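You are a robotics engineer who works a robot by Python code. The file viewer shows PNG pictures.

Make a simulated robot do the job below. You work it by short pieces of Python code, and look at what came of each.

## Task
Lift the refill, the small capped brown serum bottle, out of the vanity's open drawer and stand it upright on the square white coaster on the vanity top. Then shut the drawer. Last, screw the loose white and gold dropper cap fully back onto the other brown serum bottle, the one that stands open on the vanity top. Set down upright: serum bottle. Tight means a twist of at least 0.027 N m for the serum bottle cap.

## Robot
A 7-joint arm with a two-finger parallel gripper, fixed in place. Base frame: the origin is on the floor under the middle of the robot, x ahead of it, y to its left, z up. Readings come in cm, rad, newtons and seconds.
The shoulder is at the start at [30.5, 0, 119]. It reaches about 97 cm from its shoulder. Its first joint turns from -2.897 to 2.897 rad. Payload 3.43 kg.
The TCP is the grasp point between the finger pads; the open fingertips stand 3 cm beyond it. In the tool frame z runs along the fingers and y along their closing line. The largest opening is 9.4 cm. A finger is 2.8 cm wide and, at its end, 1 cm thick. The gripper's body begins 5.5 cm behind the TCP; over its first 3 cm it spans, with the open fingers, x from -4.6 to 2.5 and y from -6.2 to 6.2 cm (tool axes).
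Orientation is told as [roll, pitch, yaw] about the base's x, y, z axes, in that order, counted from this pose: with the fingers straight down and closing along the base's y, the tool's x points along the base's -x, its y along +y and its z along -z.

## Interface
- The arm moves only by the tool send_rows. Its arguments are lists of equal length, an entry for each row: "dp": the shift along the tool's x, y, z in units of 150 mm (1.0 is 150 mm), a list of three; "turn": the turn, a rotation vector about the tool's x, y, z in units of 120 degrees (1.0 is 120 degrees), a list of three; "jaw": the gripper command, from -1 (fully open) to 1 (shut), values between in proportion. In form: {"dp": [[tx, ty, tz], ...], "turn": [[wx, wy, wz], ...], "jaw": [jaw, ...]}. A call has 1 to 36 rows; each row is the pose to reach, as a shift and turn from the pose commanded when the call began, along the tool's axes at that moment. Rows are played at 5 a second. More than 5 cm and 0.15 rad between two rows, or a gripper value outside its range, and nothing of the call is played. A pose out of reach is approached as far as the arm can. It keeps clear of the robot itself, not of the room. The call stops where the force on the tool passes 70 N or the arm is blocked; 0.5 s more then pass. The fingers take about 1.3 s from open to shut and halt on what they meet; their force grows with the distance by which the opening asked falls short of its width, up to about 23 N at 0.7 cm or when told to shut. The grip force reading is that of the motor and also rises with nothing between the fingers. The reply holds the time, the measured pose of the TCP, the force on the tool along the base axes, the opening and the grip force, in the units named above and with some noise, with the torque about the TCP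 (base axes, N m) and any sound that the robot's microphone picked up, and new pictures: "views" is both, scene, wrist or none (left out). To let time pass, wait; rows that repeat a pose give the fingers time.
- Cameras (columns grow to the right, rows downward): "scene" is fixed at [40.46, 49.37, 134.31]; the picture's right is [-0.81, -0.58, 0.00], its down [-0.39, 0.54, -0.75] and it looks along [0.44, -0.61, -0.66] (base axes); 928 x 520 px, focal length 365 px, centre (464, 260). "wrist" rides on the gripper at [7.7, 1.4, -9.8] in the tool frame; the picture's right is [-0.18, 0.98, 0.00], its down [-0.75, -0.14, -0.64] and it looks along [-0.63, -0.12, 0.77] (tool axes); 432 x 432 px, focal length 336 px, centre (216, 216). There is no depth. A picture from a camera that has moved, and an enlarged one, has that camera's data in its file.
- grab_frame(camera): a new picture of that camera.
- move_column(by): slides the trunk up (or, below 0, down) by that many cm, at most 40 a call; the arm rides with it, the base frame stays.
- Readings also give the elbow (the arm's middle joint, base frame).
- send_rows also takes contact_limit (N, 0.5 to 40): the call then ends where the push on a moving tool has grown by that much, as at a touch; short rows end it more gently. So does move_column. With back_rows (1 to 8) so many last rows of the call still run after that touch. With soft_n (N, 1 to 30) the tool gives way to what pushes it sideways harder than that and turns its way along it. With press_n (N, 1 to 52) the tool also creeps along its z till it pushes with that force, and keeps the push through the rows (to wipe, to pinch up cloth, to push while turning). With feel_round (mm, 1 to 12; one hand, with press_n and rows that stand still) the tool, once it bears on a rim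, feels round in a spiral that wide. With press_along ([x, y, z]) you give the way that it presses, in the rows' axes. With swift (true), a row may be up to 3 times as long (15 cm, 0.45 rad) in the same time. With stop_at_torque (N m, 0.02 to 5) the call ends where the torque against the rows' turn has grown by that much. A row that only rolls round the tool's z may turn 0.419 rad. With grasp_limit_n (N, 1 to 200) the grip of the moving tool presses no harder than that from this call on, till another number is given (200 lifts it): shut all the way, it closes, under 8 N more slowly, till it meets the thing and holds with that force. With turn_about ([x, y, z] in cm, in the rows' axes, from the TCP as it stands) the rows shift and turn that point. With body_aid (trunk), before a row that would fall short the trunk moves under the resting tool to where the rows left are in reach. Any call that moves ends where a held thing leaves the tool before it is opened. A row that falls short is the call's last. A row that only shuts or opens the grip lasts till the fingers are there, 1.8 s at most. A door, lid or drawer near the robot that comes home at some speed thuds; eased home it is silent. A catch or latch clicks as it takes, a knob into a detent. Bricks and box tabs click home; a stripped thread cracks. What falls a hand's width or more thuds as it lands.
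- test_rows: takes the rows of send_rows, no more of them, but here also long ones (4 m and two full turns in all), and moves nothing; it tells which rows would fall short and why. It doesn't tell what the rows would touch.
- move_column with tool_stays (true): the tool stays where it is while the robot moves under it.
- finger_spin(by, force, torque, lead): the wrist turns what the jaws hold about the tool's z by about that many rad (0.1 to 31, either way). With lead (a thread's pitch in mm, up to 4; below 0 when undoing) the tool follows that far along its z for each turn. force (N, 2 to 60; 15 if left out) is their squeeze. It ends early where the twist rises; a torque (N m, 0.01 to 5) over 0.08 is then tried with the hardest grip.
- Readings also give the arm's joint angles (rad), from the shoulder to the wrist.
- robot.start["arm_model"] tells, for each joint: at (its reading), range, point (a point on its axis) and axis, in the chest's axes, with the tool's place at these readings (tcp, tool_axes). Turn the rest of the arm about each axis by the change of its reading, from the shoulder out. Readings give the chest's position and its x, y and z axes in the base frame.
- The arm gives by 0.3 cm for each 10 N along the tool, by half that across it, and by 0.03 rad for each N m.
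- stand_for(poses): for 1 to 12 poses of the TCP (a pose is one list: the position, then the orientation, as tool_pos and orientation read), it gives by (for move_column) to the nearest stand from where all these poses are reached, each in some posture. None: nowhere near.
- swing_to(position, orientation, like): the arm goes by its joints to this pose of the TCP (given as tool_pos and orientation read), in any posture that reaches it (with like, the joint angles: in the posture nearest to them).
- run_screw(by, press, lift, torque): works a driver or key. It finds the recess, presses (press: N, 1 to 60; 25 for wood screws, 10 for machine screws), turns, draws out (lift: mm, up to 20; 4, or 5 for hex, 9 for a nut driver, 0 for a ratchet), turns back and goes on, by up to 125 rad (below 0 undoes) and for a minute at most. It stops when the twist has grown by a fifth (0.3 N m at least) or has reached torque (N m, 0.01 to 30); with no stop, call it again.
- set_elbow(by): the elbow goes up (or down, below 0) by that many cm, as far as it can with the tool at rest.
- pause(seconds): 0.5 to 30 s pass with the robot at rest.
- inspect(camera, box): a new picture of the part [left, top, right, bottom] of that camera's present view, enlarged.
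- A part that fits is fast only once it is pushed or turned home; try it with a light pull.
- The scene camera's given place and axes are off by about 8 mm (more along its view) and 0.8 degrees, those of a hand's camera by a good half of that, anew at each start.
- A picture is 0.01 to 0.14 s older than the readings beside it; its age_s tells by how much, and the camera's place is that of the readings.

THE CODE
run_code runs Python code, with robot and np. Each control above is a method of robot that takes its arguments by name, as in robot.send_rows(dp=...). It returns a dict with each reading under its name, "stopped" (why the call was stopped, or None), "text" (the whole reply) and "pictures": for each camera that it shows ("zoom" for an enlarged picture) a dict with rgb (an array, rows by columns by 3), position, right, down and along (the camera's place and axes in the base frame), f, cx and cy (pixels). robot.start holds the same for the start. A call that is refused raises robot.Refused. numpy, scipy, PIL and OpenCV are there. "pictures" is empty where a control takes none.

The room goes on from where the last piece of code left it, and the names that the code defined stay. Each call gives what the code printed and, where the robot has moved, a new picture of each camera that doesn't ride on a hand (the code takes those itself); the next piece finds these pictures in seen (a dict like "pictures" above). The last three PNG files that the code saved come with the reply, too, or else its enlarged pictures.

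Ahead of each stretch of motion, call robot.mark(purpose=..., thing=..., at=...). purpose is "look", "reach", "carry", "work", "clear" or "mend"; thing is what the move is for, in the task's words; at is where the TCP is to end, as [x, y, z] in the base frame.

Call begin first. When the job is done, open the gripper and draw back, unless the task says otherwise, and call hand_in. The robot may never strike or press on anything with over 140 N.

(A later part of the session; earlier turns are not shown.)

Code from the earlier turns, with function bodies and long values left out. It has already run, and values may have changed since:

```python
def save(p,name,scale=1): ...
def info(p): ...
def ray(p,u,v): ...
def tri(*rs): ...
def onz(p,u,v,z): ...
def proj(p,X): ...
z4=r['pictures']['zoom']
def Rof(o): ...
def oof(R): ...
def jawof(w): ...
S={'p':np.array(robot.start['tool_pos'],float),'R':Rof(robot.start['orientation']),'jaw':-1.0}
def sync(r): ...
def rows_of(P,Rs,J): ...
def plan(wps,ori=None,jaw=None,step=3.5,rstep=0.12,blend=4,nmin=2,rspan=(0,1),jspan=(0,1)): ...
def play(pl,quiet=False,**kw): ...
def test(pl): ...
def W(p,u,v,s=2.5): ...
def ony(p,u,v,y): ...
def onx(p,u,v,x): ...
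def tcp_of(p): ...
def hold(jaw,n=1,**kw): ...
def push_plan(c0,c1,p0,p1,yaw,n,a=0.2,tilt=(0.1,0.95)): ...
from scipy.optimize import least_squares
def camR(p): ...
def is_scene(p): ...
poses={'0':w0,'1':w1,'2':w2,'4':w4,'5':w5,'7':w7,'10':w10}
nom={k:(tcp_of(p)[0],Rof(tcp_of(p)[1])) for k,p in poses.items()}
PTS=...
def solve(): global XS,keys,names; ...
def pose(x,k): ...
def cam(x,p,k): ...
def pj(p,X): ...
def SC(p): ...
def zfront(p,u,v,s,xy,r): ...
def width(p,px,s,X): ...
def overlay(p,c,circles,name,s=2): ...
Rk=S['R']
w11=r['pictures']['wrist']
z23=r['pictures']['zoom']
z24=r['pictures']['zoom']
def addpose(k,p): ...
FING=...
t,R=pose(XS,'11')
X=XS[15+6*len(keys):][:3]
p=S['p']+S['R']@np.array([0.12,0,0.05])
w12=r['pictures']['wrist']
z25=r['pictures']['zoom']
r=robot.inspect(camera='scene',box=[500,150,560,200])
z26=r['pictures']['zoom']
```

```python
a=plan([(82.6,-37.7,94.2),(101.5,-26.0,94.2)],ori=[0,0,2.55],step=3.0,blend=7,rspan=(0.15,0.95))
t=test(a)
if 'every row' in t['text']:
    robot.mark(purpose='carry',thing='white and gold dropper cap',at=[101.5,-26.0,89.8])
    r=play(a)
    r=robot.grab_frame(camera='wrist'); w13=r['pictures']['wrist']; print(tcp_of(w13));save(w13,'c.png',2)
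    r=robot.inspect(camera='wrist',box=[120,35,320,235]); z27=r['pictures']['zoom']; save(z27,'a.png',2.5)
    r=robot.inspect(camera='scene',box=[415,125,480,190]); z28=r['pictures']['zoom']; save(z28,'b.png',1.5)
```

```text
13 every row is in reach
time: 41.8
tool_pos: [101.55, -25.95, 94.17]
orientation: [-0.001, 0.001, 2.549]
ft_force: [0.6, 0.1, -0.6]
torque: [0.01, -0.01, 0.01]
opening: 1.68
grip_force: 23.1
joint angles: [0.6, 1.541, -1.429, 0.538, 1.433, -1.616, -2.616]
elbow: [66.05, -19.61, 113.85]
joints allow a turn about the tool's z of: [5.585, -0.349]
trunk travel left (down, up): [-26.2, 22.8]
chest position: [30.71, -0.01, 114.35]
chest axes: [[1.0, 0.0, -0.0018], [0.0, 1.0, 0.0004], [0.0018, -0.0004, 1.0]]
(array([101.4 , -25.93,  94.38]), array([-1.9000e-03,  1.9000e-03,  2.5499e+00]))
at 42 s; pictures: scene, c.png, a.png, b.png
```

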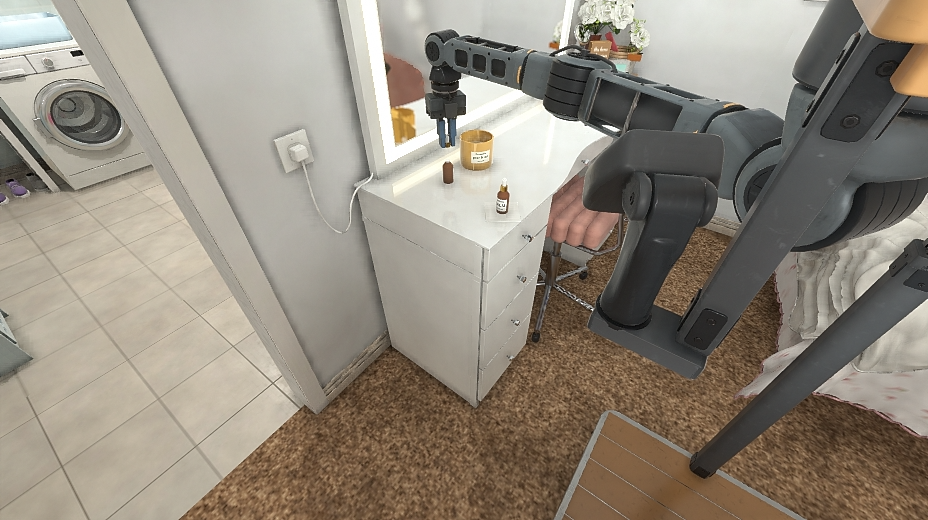

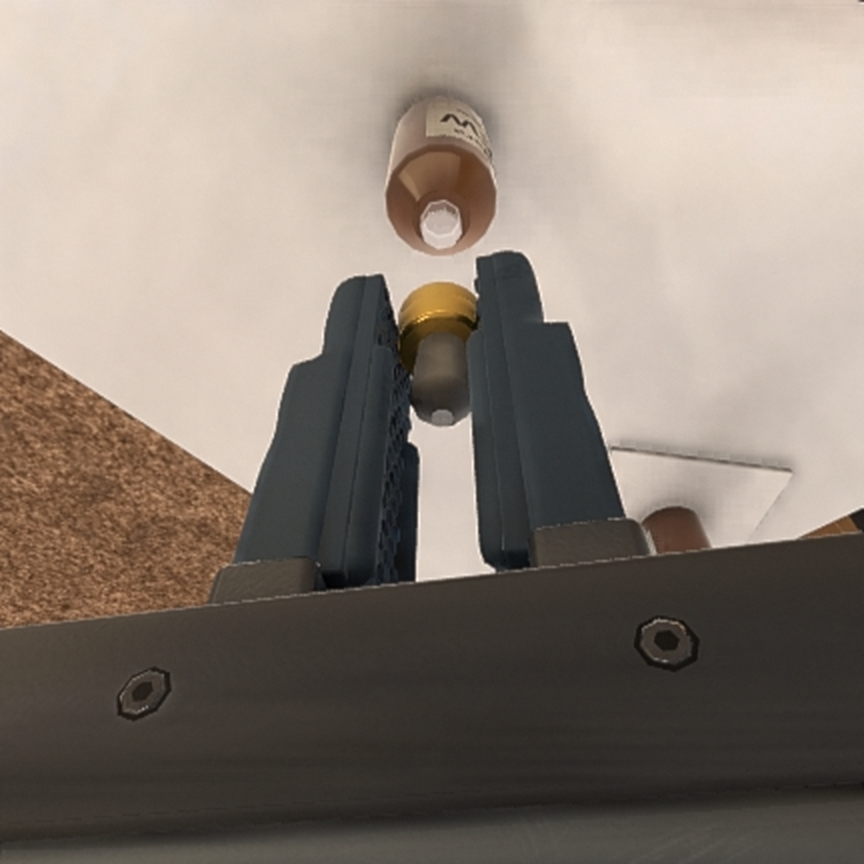

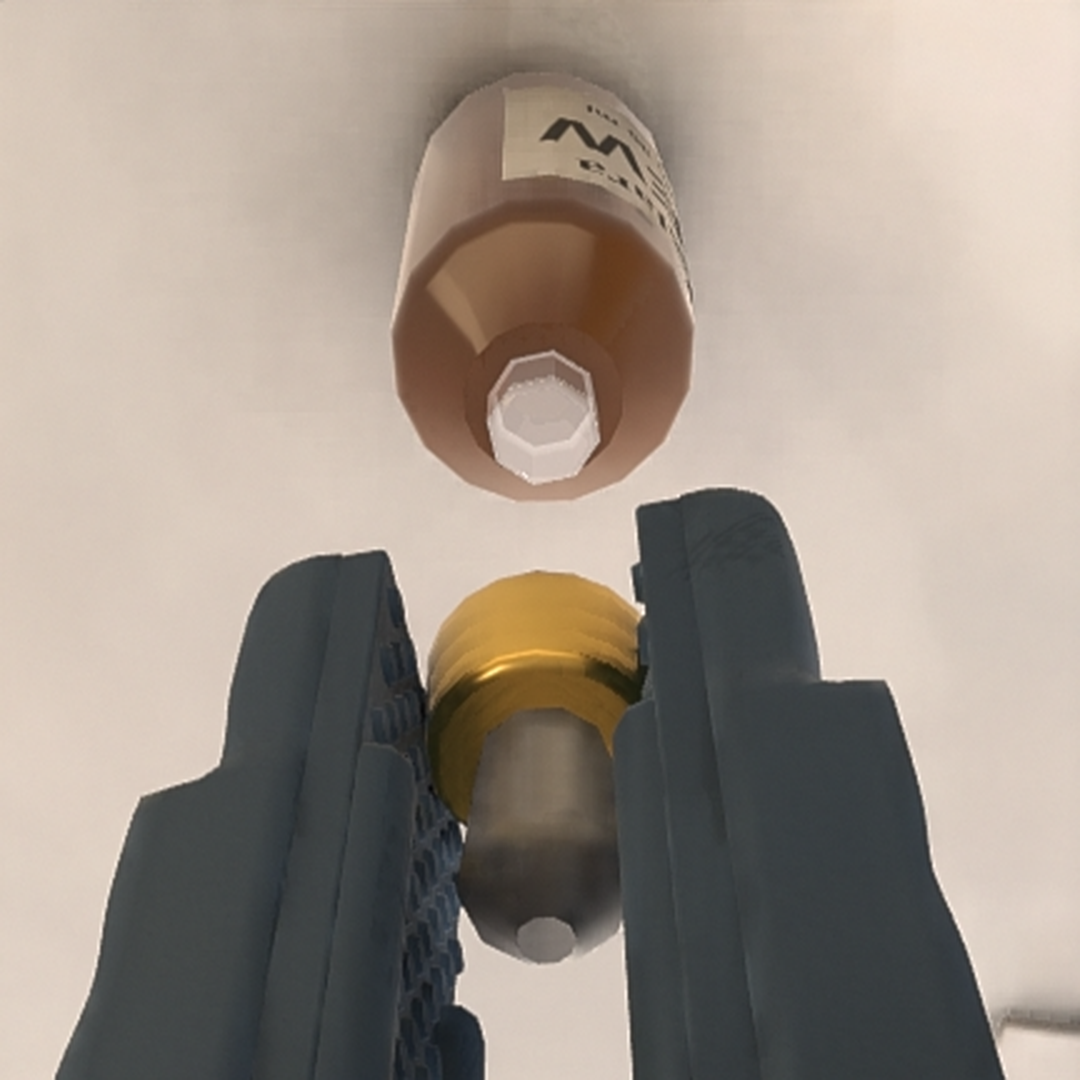

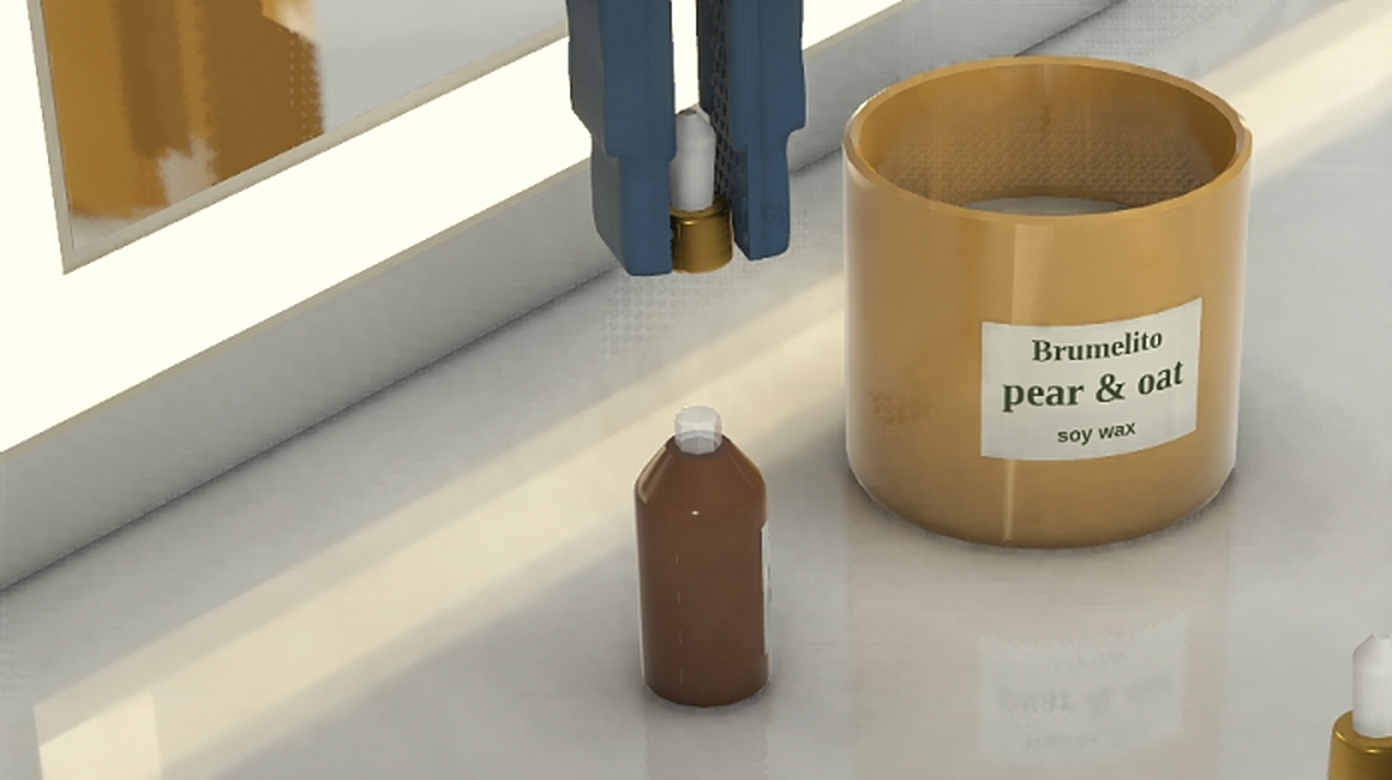

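```python
addpose('13',w13)
FING+=[(z28,'13',671,272,1.5,-1,-1,1.70),(z28,'13',749,260,1.5,-1,1,1.70),(z27,'13',386,550,2.5,1,-1,1.70),(z27,'13',636,506,2.5,1,1,1.70)]
PTS['neck']=[(z27,'13',544,430,2.5),(z4,None,435,121,1),(z28,None,698,417,1.5)]
PTS['heldtip']=[(z27,'13',546,939,2.5),(z28,None,690,113,1.5)]
PTS['c2'].append((w13,'13',793,471,2))
solve()
def pt(n): return XS[15+6*len(keys)+3*names.index(n):][:3]
N=pt('neck');H=pt('heldtip');t,R=pose(XS,'13');print('neck-tip',N-H,'tip in tool',R.T@(H-t))
cs=[(H[0],H[1],H[2]-3.36,0.92),(H[0],H[1],H[2]-2.14,0.85),(*H,0.19),(*N,0.55),(N[0],N[1],N[2]-0.66,0.8),(N[0],N[1],N[2]-2.1,1.57),(N[0],N[1],N[2]-6.85,1.5)]
overlay(z27,cam(XS,z27,'13'),cs,'a.png',2.5);overlay(z28,SC(z28),cs,'b.png',1.5)
```

```text
rms 0.42247357102327465 [ 5.340e-01 -5.140e-01  8.700e-02  8.000e-03  1.000e-03  5.000e-03
 -4.110e-01 -1.900e-01  4.170e-01  7.000e-03  2.000e-03  0.000e+00
  1.370e+00  9.700e-02  2.995e+00]
captip [ 81.97 -38.    83.29]
reftip [ 80.22 -21.64  89.95]
c2 [ 79.23 -27.75  80.27]
c4 [ 81.13 -15.37  80.19]
c1 [ 73.99 -20.63  80.17]
c3 [ 86.43 -22.51  80.29]
yel [ 56.36 -22.72  58.94]
pk [ 50.44 -19.05  59.07]
pink [ 59.91 -28.46  65.82]
blue [ 51.4  -24.98  58.6 ]
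rt0 [ 52.01 -31.7   58.88]
neck [101.54 -26.07  86.85]
heldtip [101.32 -25.87  94.33]
0 [ 64.28 -26.83 104.69] [-0.002  0.003  0.001]
1 [ 50.85 -30.12  73.1 ] [ 0.001 -0.001  0.001]
2 [ 50.99 -31.14  64.17] [-0.004  0.001 -0.079]
4 [ 79.15 -21.42  93.03] [-0.    -0.    -0.078]
5 [ 79.46 -21.54  90.77] [-0.001 -0.001 -0.076]
7 [ 40.46 -27.85  67.89] [-0.002 -0.097 -0.03 ]
10 [ 80.92 -37.32  88.98] [-0.002 -0.002  2.   ]
11 [ 81.92 -37.87  83.29] [-0.003  0.003  2.002]
13 [101.4  -25.92  94.29] [-2.000e-03  2.000e-03  2.551e+00]
neck-tip [ 0.22150288 -0.19799603 -7.48776492] tip in tool [-0.09682369  0.00329611 -0.04565511]
at 42 s; pictures: a.png, b.png
```

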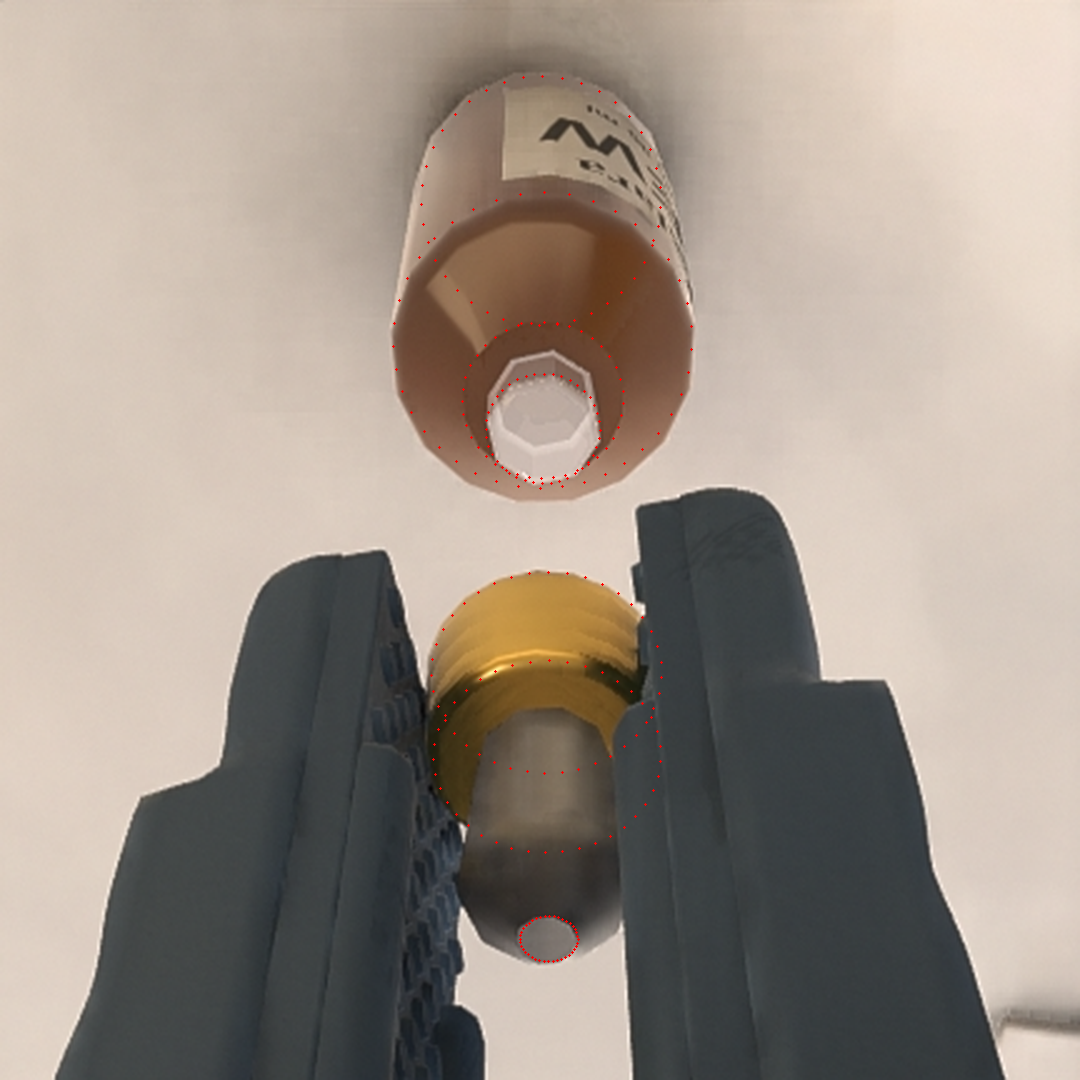

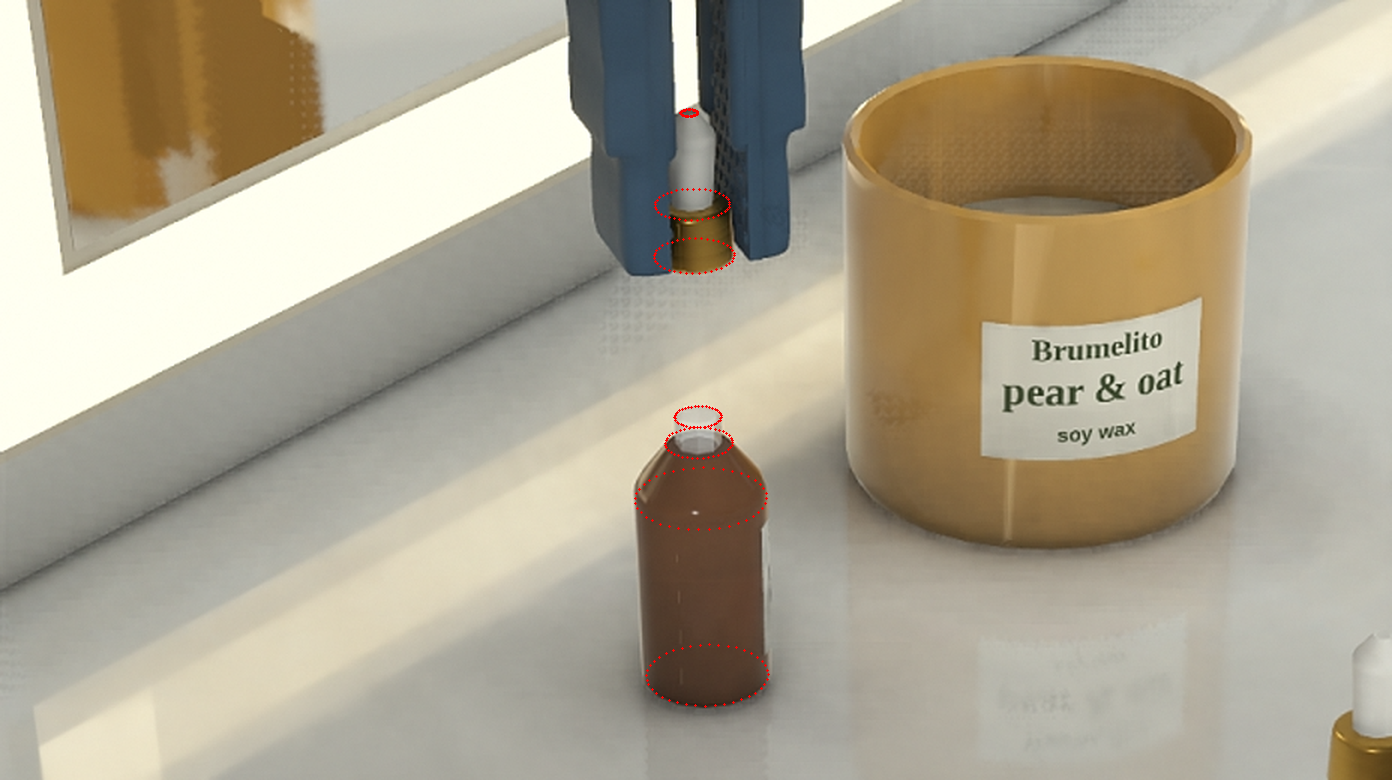

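```python
robot.mark(purpose='carry',thing='white and gold dropper cap',at=[101.65,-26.15,89.8])
r=robot.move_column(by=-3.0);print(r['text'])
S['p']=S['p']+np.array([0,0,-3.0])
r=play(plan([S['p']+np.array([0.22,-0.2,-0.65])],step=0.4))
r=robot.grab_frame(camera='wrist'); w14=r['pictures']['wrist']; print(tcp_of(w14))
r=robot.inspect(camera='wrist',box=[135,60,305,230]); z29=r['pictures']['zoom']; save(z29,'a.png',2.5)
r=robot.inspect(camera='scene',box=[423,143,473,188]); z30=r['pictures']['zoom']; save(z30,'b.png',1.5)
```

```text
time: 42.9
tool_pos: [101.46, -26.01, 91.24]
orientation: [-0.001, 0.001, 2.549]
ft_force: [-0.4, 0.9, 0.0]
torque: [-0.07, -0.02, -0.03]
opening: 1.68
grip_force: 23.0
joint angles: [0.602, 1.55, -1.461, 0.538, 1.464, -1.606, -2.615]
elbow: [66.1, -19.61, 111.26]
trunk travel left (down, up): [-23.2, 25.8]
chest position: [30.74, -0.08, 111.45]
chest axes: [[1.0, 0.0, -0.0018], [0.0, 1.0, 0.0004], [0.0018, -0.0004, 1.0]]
time: 43.9
tool_pos: [101.71, -26.07, 90.7]
orientation: [-0.001, 0.001, 2.549]
ft_force: [0.5, -0.3, 0.1]
torque: [0.03, 0.0, 0.02]
opening: 1.68
grip_force: 23.1
joint angles: [0.579, 1.543, -1.459, 0.489, 1.459, -1.595, -2.641]
elbow: [66.49, -18.9, 111.16]
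joints allow a turn about the tool's z of: [5.585, -0.349]
trunk travel left (down, up): [-23.2, 25.8]
chest position: [30.74, -0.08, 111.45]
chest axes: [[1.0, -0.0001, -0.0018], [0.0001, 1.0, 0.0004], [0.0018, -0.0004, 1.0]]
(array([101.8 , -26.03,  90.6 ]), array([-1.400e-03,  3.200e-03,  2.549e+00]))
at 44 s; pictures: scene, a.png, b.png
```

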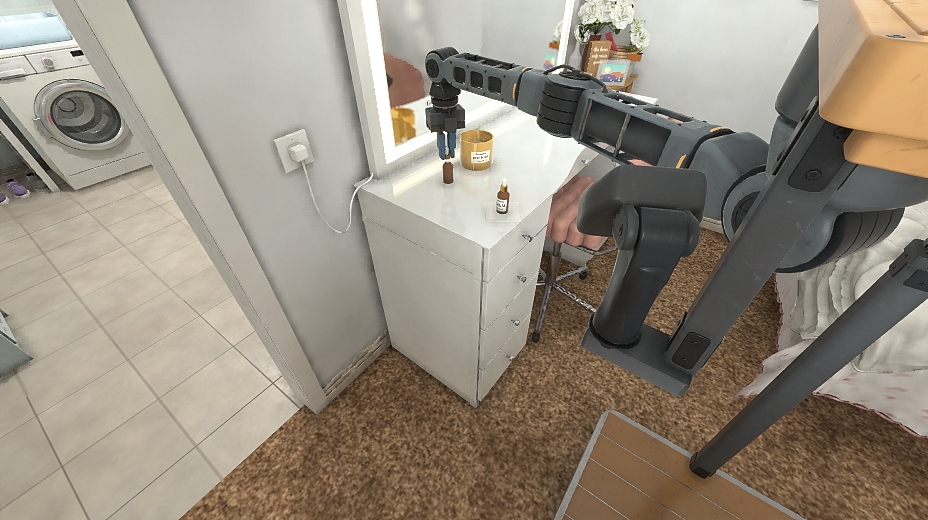

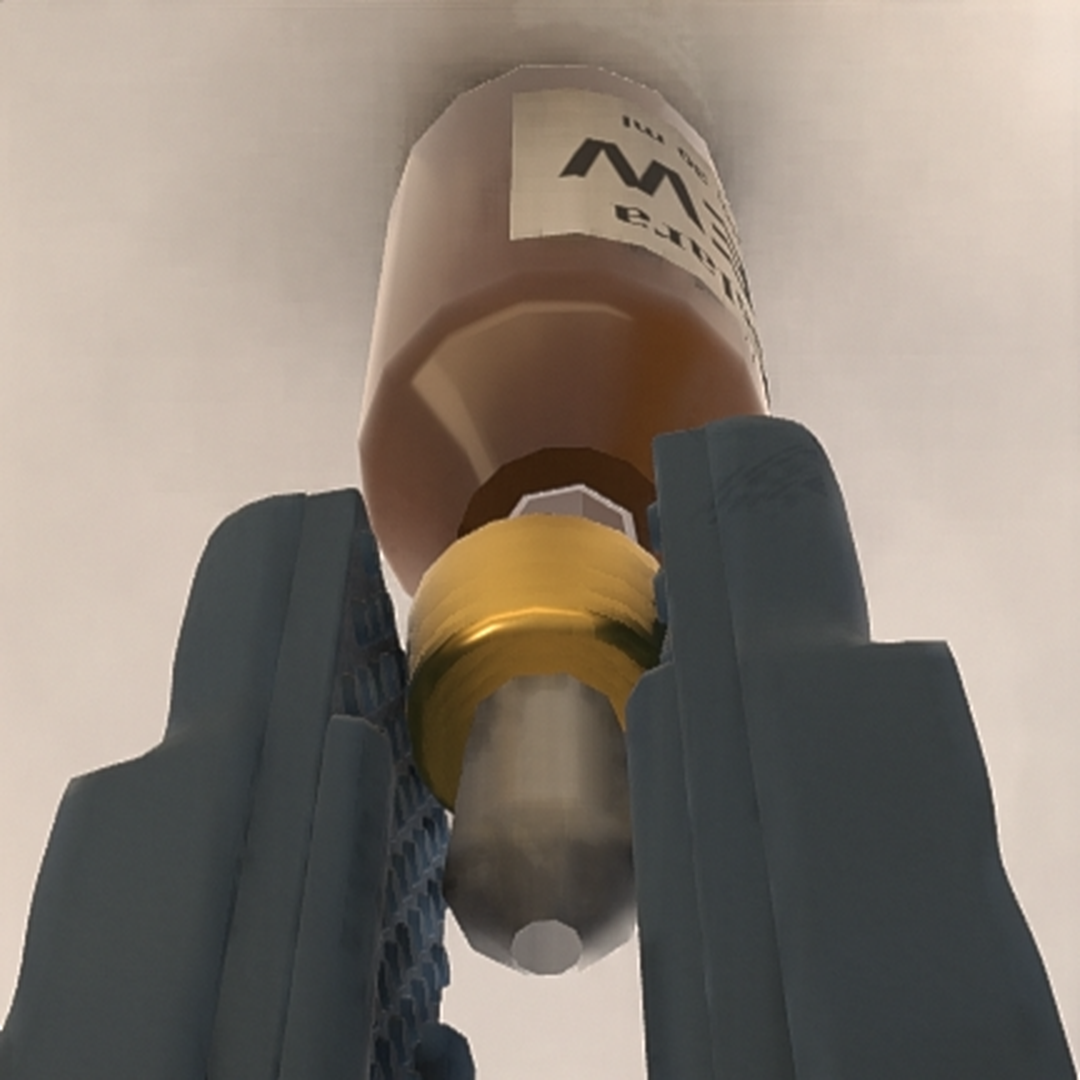

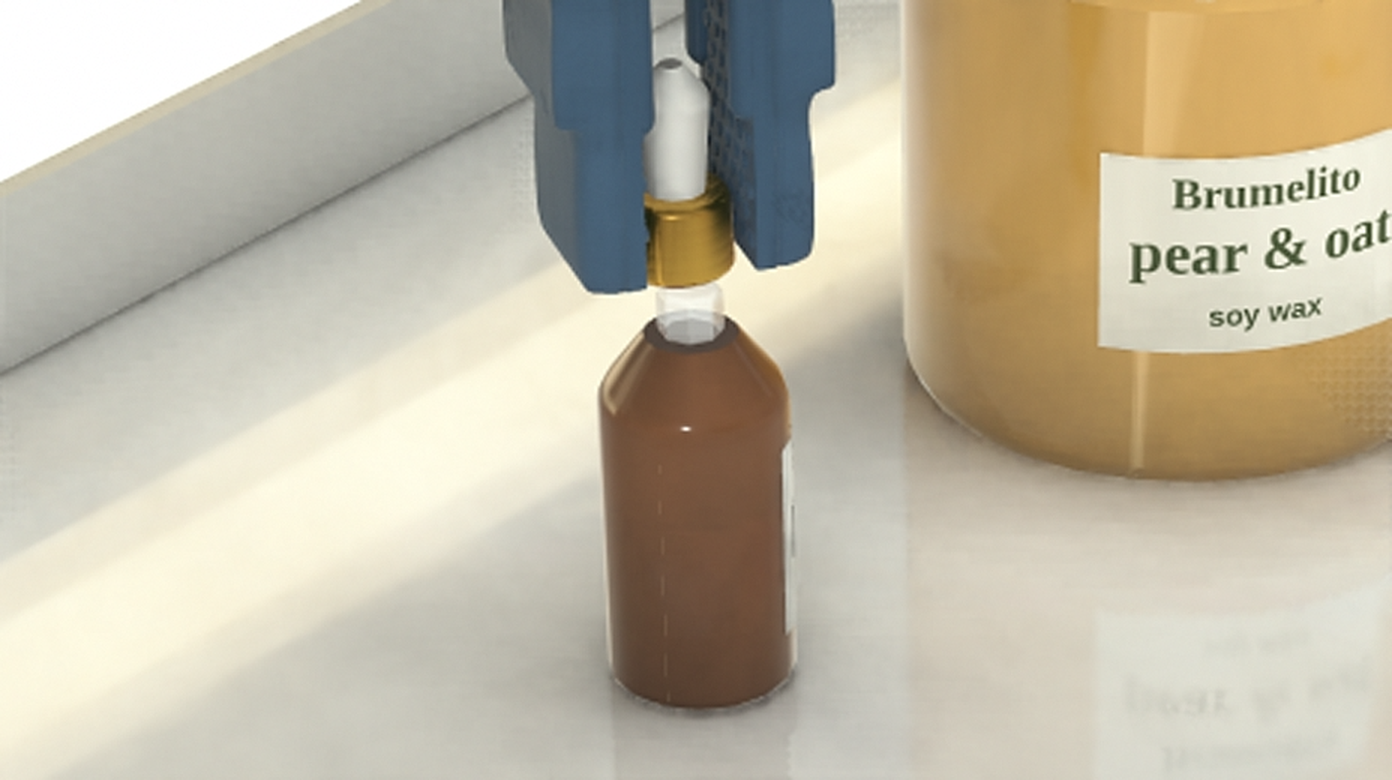

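```python
addpose('14',w14)
FING+=[(z30,'14',647,289,1.5,-1,-1,1.70),(z30,'14',759,270,1.5,-1,1,1.70)]
PTS['heldtip2']=[(z29,'14',546,947,2.5),(z30,None,669,64,1.5)]
PTS['nv']=[(z29,'14',582,485,2.5),(z27,'13',553,351,2.5)]
PTS['l1']=[(z29,'14',510,239,2.5),(z27,'13',501,180,2.5)]
PTS['l2']=[(z29,'14',513,93,2.5),(z27,'13',505,88,2.5)]
import io,contextlib
with contextlib.redirect_stdout(io.StringIO()): solve()
N=pt('neck');H=pt('heldtip2');t,R=pose(XS,'14');print(N,H,'neck-tip',N-H,'in tool',R.T@(N-H),'tip in tool',R.T@(H-t),t,pt('nv'),pt('l1'),pt('l2'))
cs=[(H[0],H[1],H[2]-3.36,0.92),(H[0],H[1],H[2]-2.14,0.85),(*H,0.19),(*N,0.55),(N[0],N[1],N[2]-0.66,0.8),(N[0],N[1],N[2]-2.1,1.57),(N[0],N[1],N[2]-6.85,1.5)]
overlay(z29,cam(XS,z29,'14'),cs,'a.png',2.5);overlay(z30,SC(z30),cs,'b.png',1.5)
```

```text
[101.55156417 -26.06112583  86.84284985] [101.75749381 -25.98968576  90.70538825] neck-tip [-0.20592964 -0.07144007 -3.8625384 ] in tool [-0.14313791  0.1795549   3.86186291] tip in tool [-0.05200657 -0.02360311 -0.10089171] [101.78779683 -26.03837094  90.60462909] [101.57295213 -26.23702295  85.18458521] [102.69038303 -26.55338212  82.90753458] [102.75908884 -26.62459675  79.5287398 ]
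at 44 s; pictures: a.png, b.png
```

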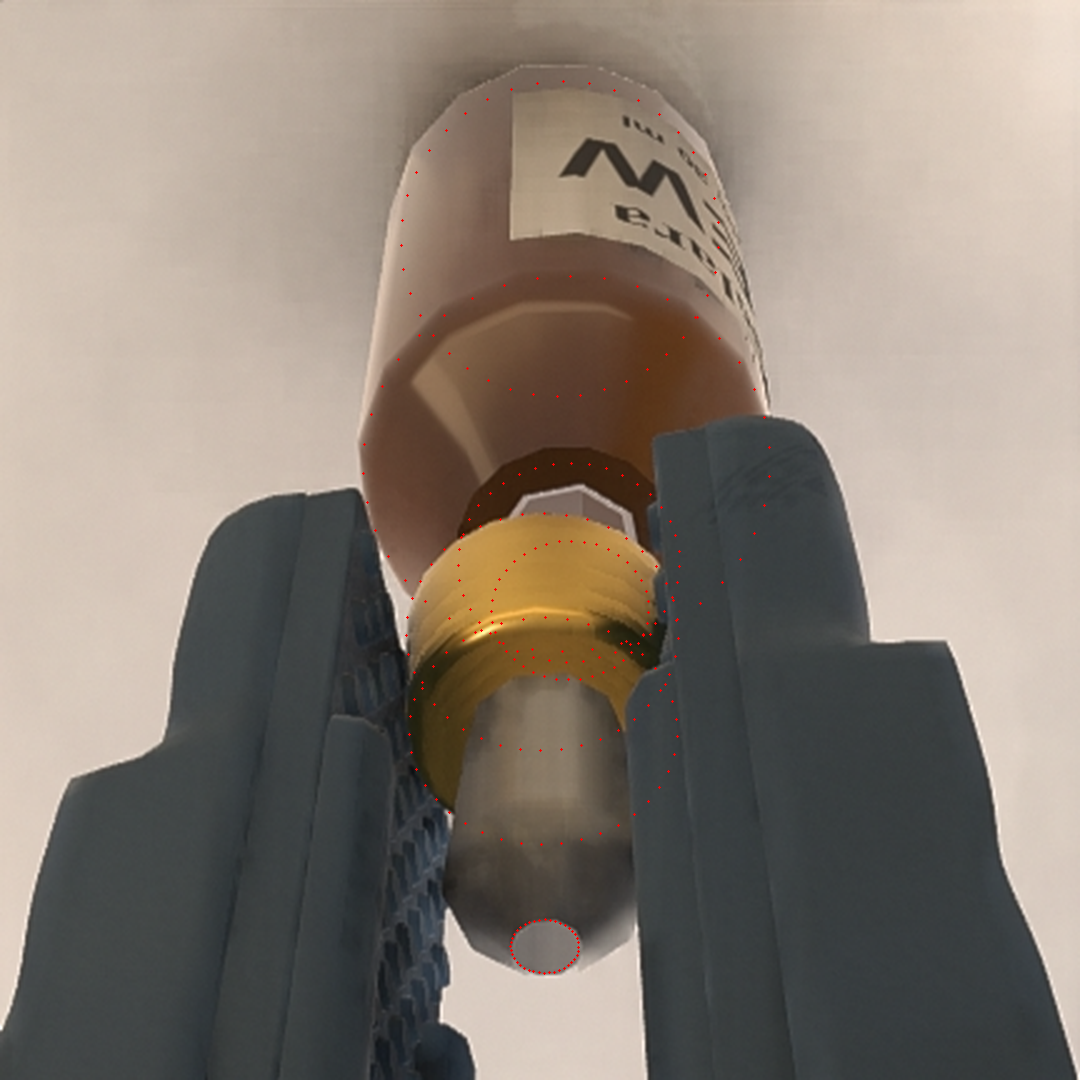

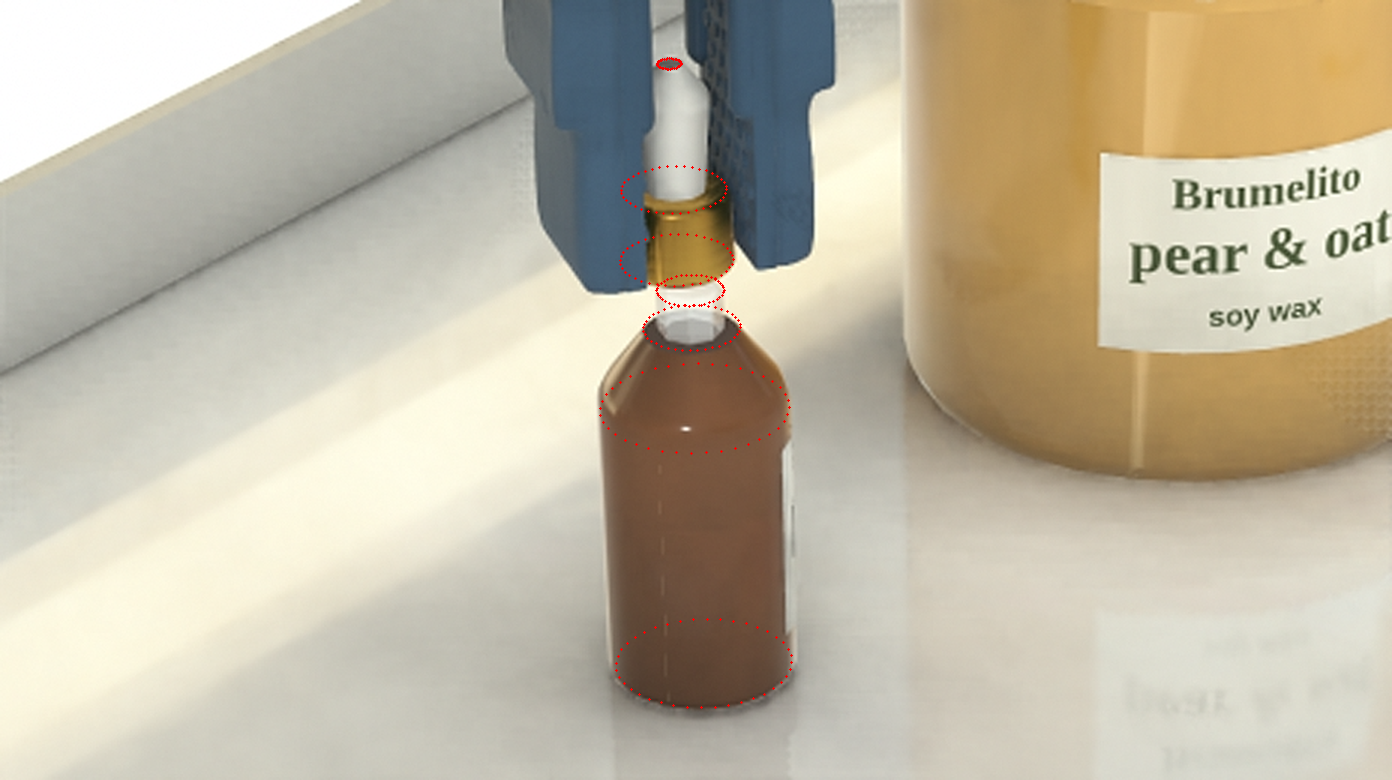

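```python
Rk=S['R'];p0=S['p']+Rk@np.array([-0.04,0.17,0])
P=[p0+np.array([0,0,-d]) for d in [0.15,0.3,0.42,0.54,0.66,0.78,0.9,1.02,1.14,1.26,1.38,1.5]]
r=play((P,[Rk]*len(P),[1.0]*len(P)),contact_limit=3);S['R']=Rk;S['p'][:2]=p0[:2]
def shots():
    w=robot.inspect(camera='wrist',box=[135,60,305,230])['pictures']['zoom']; save(w,'a.png',2.5);print(tcp_of(w))
    s=robot.inspect(camera='scene',box=[423,143,473,188])['pictures']['zoom']; save(s,'b.png',1.5)
    return w,s
z31,z32=shots()
```

```text
time: 45.6
tool_pos: [101.53, -26.19, 90.4]
orientation: [-0.001, 0.001, 2.549]
ft_force: [0.6, -0.7, 0.1]
torque: [0.0, -0.02, -0.03]
opening: 1.68
grip_force: 23.2
joint angles: [0.59, 1.536, -1.457, 0.503, 1.454, -1.592, -2.637]
elbow: [66.17, -19.33, 110.75]
joints allow a turn about the tool's z of: [5.585, -0.349]
trunk travel left (down, up): [-23.1, 25.9]
chest position: [30.74, -0.07, 111.44]
chest axes: [[1.0, 0.0, -0.0018], [0.0, 1.0, 0.0004], [0.0018, -0.0004, 1.0]]
stopped in row 6: the force on the tool changed by as much as was asked; the commanded pose now lies on the row's line, as far along as the tool got
(array([101.61, -26.28,  90.32]), array([5.0000e-04, 1.3000e-03, 2.5479e+00]))
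at 46 s; pictures: scene, a.png, b.png
```

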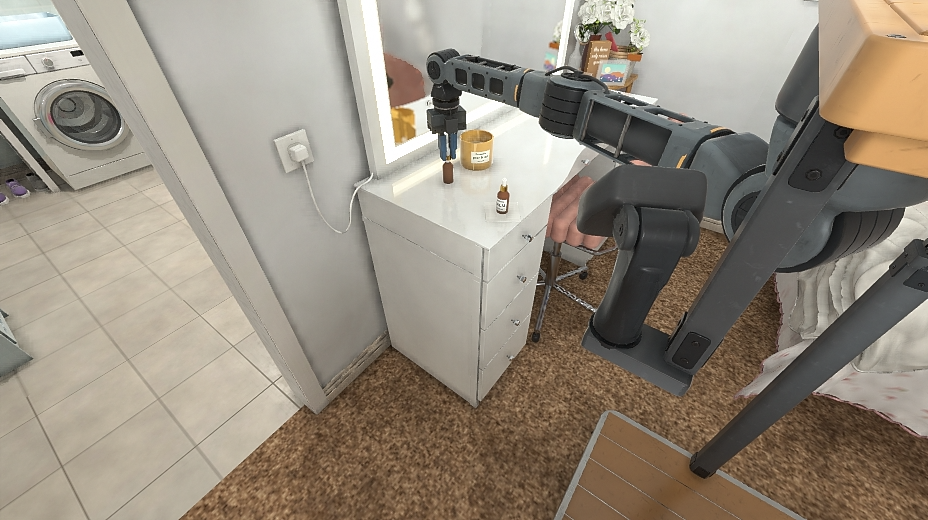

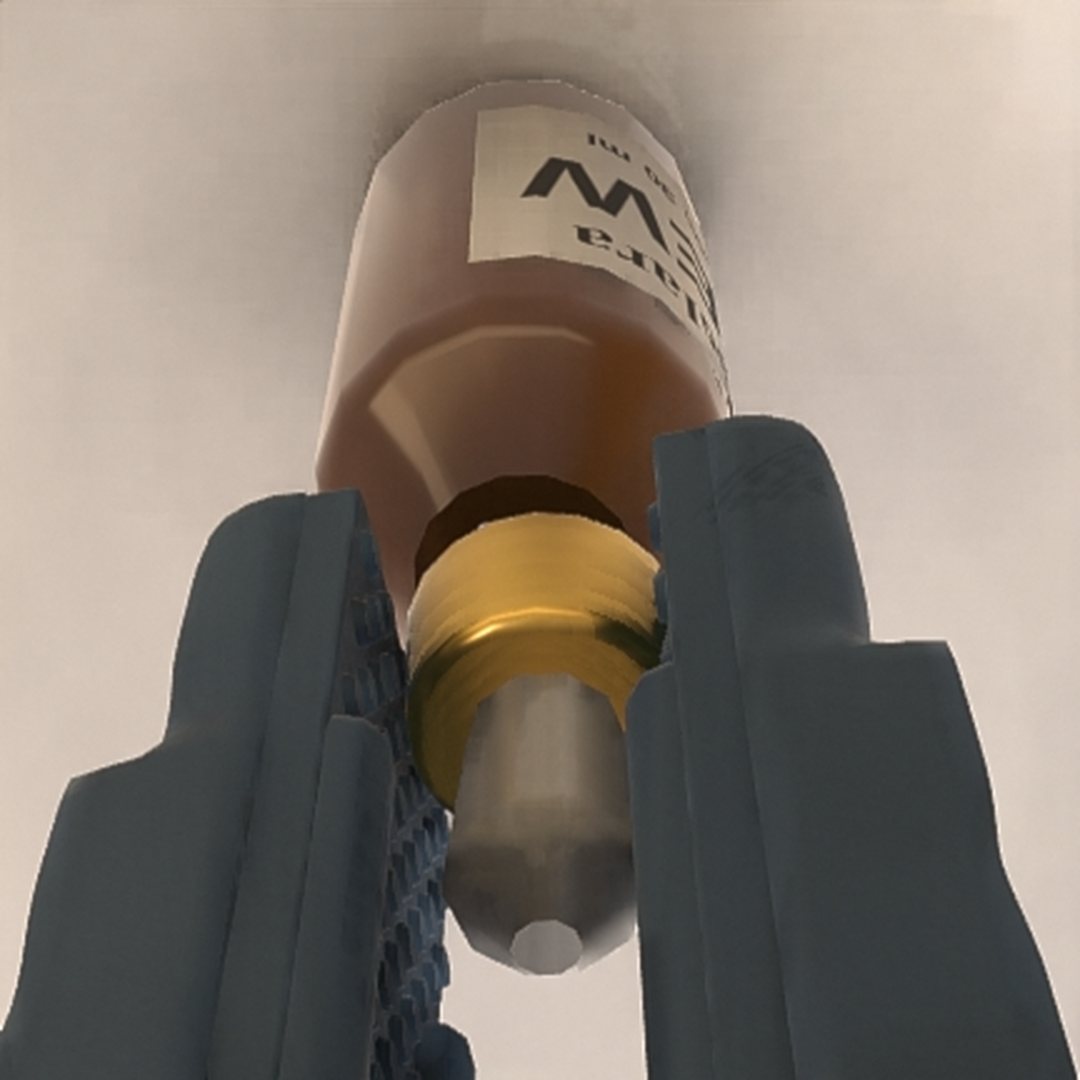

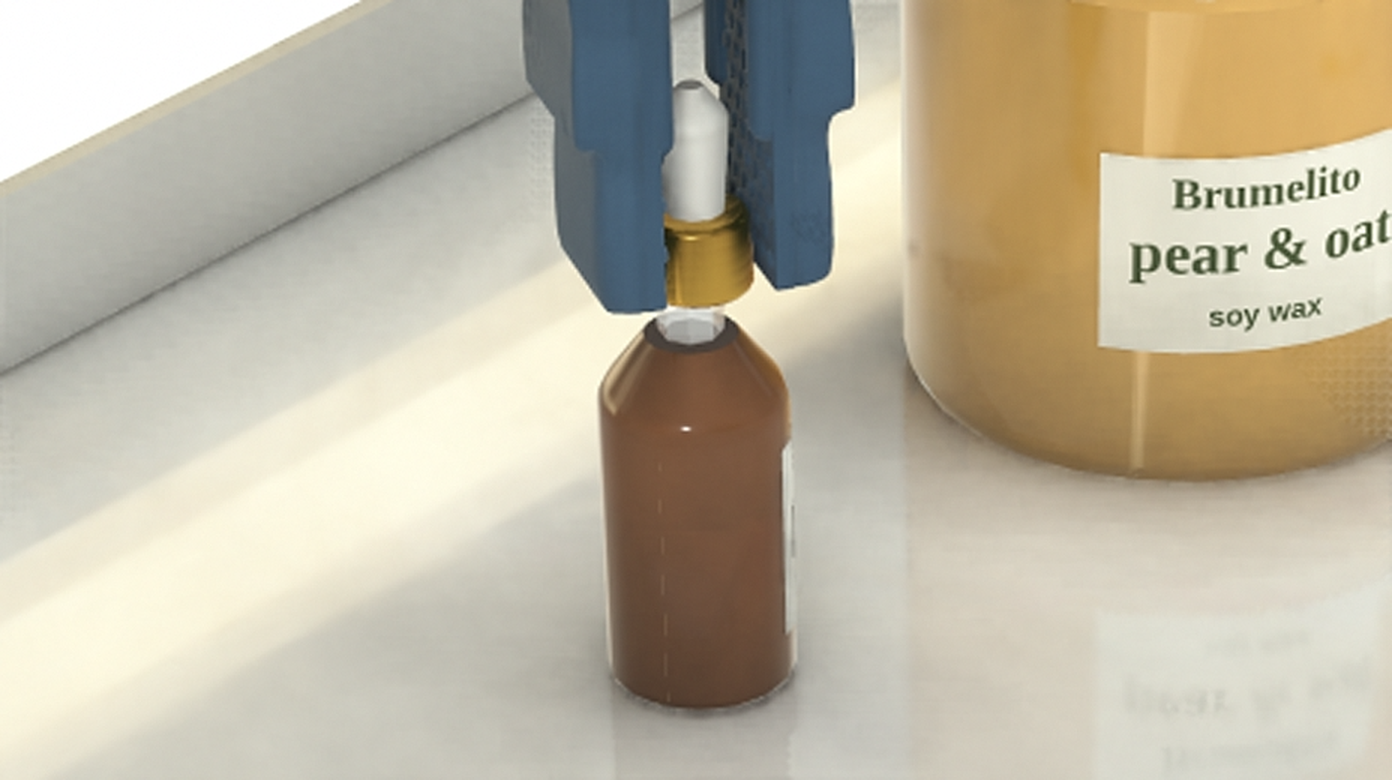

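```python
def wcamT(p): return cam(XS,p,(np.zeros(3),np.eye(3)))
def offset(wz,ring_uv,sz,tip_uv,R,ws=2.5,ss=1.5):
    # unknown: neck top in tool frame relative to the cap tip; ring_uv = near edge of the shoulder's flat ring
    Ht=np.array([-0.08,-0.01,-0.06]);c=wcamT(wz);s=SC(sz)
    e=np.array([7.3,1.24,0]);e/=np.linalg.norm(e)
    def f(d):
        a=(pj(c,Ht+d+np.array([0,0,0.66])+0.8*e)*ws-ring_uv)/(c['f']*ws)*15
        b=(pj(s,N-R@d)*ss-tip_uv)/(s['f']*ss)*108
        return np.r_[a,b]
    o=least_squares(f,[0,0,3.5]);return o.x.round(3),o.fun.round(3)
print(offset(z27,(543,322),z28,(690,113),Rk))
print(offset(z29,(567,447),z30,(669,64),Rk))
print(offset(z31,(524,475),z32,(689,85),Rk))
print(pj(wcamT(z31),np.array([-0.08,-0.01,-0.06]))*2.5)
s=robot.inspect(camera='scene',box=[436,148,460,170])['pictures']['zoom']; save(s,'b.png',1.5)
```

```text
(array([0.278, 0.042, 7.484]), array([-0.034, -0.004, -0.027,  0.002]))
(array([-0.038,  0.191,  3.906]), array([ 0.019,  0.002,  0.018, -0.002]))
(array([-1.00e-03, -1.14e-01,  3.52e+00]), array([ 0.014,  0.001,  0.013, -0.001]))
[548.05909163 945.77369148]
at 46 s; pictures: b.png
```

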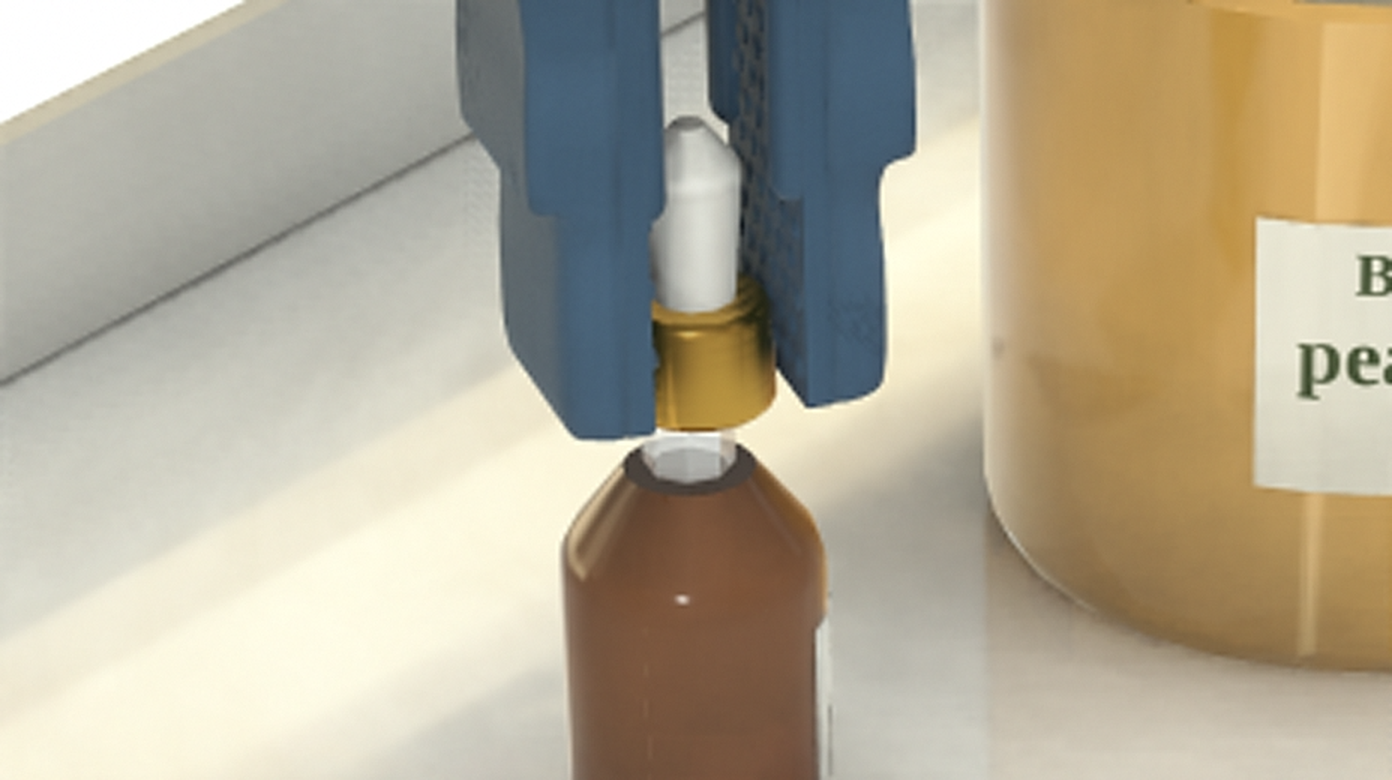

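```python
p0=S['p']+Rk@np.array([0,-0.1,0])
P=[p0+np.array([0,0,-d]) for d in [0.0,0.05,0.12,0.2,0.3,0.4,0.5,0.6,0.7,0.8,0.9,1.0,1.1]]
r=play((P,[Rk]*len(P),[1.0]*len(P)),contact_limit=4);S['R']=Rk;S['p'][:2]=p0[:2]
z33,z34=shots()
```

```text
time: 47.9
tool_pos: [101.62, -26.25, 89.88]
orientation: [-0.001, -0.001, 2.549]
ft_force: [0.3, 0.3, 0.9]
torque: [0.06, 0.05, 0.0]
opening: 1.68
grip_force: 23.0
joint angles: [0.585, 1.531, -1.454, 0.496, 1.449, -1.588, -2.641]
elbow: [66.22, -18.88, 110.68]
joints allow a turn about the tool's z of: [5.585, -0.349]
trunk travel left (down, up): [-23.1, 25.9]
chest position: [30.74, -0.07, 111.44]
chest axes: [[1.0, 0.0, -0.0018], [0.0, 1.0, 0.0004], [0.0018, -0.0004, 1.0]]
stopped in row 9: the force on the tool changed by as much as was asked; the commanded pose now lies on the row's line, as far along as the tool got
(array([101.68, -26.27,  89.94]), array([-0.003 ,  0.0031,  2.5523]))
at 48 s; pictures: scene, a.png, b.png
```

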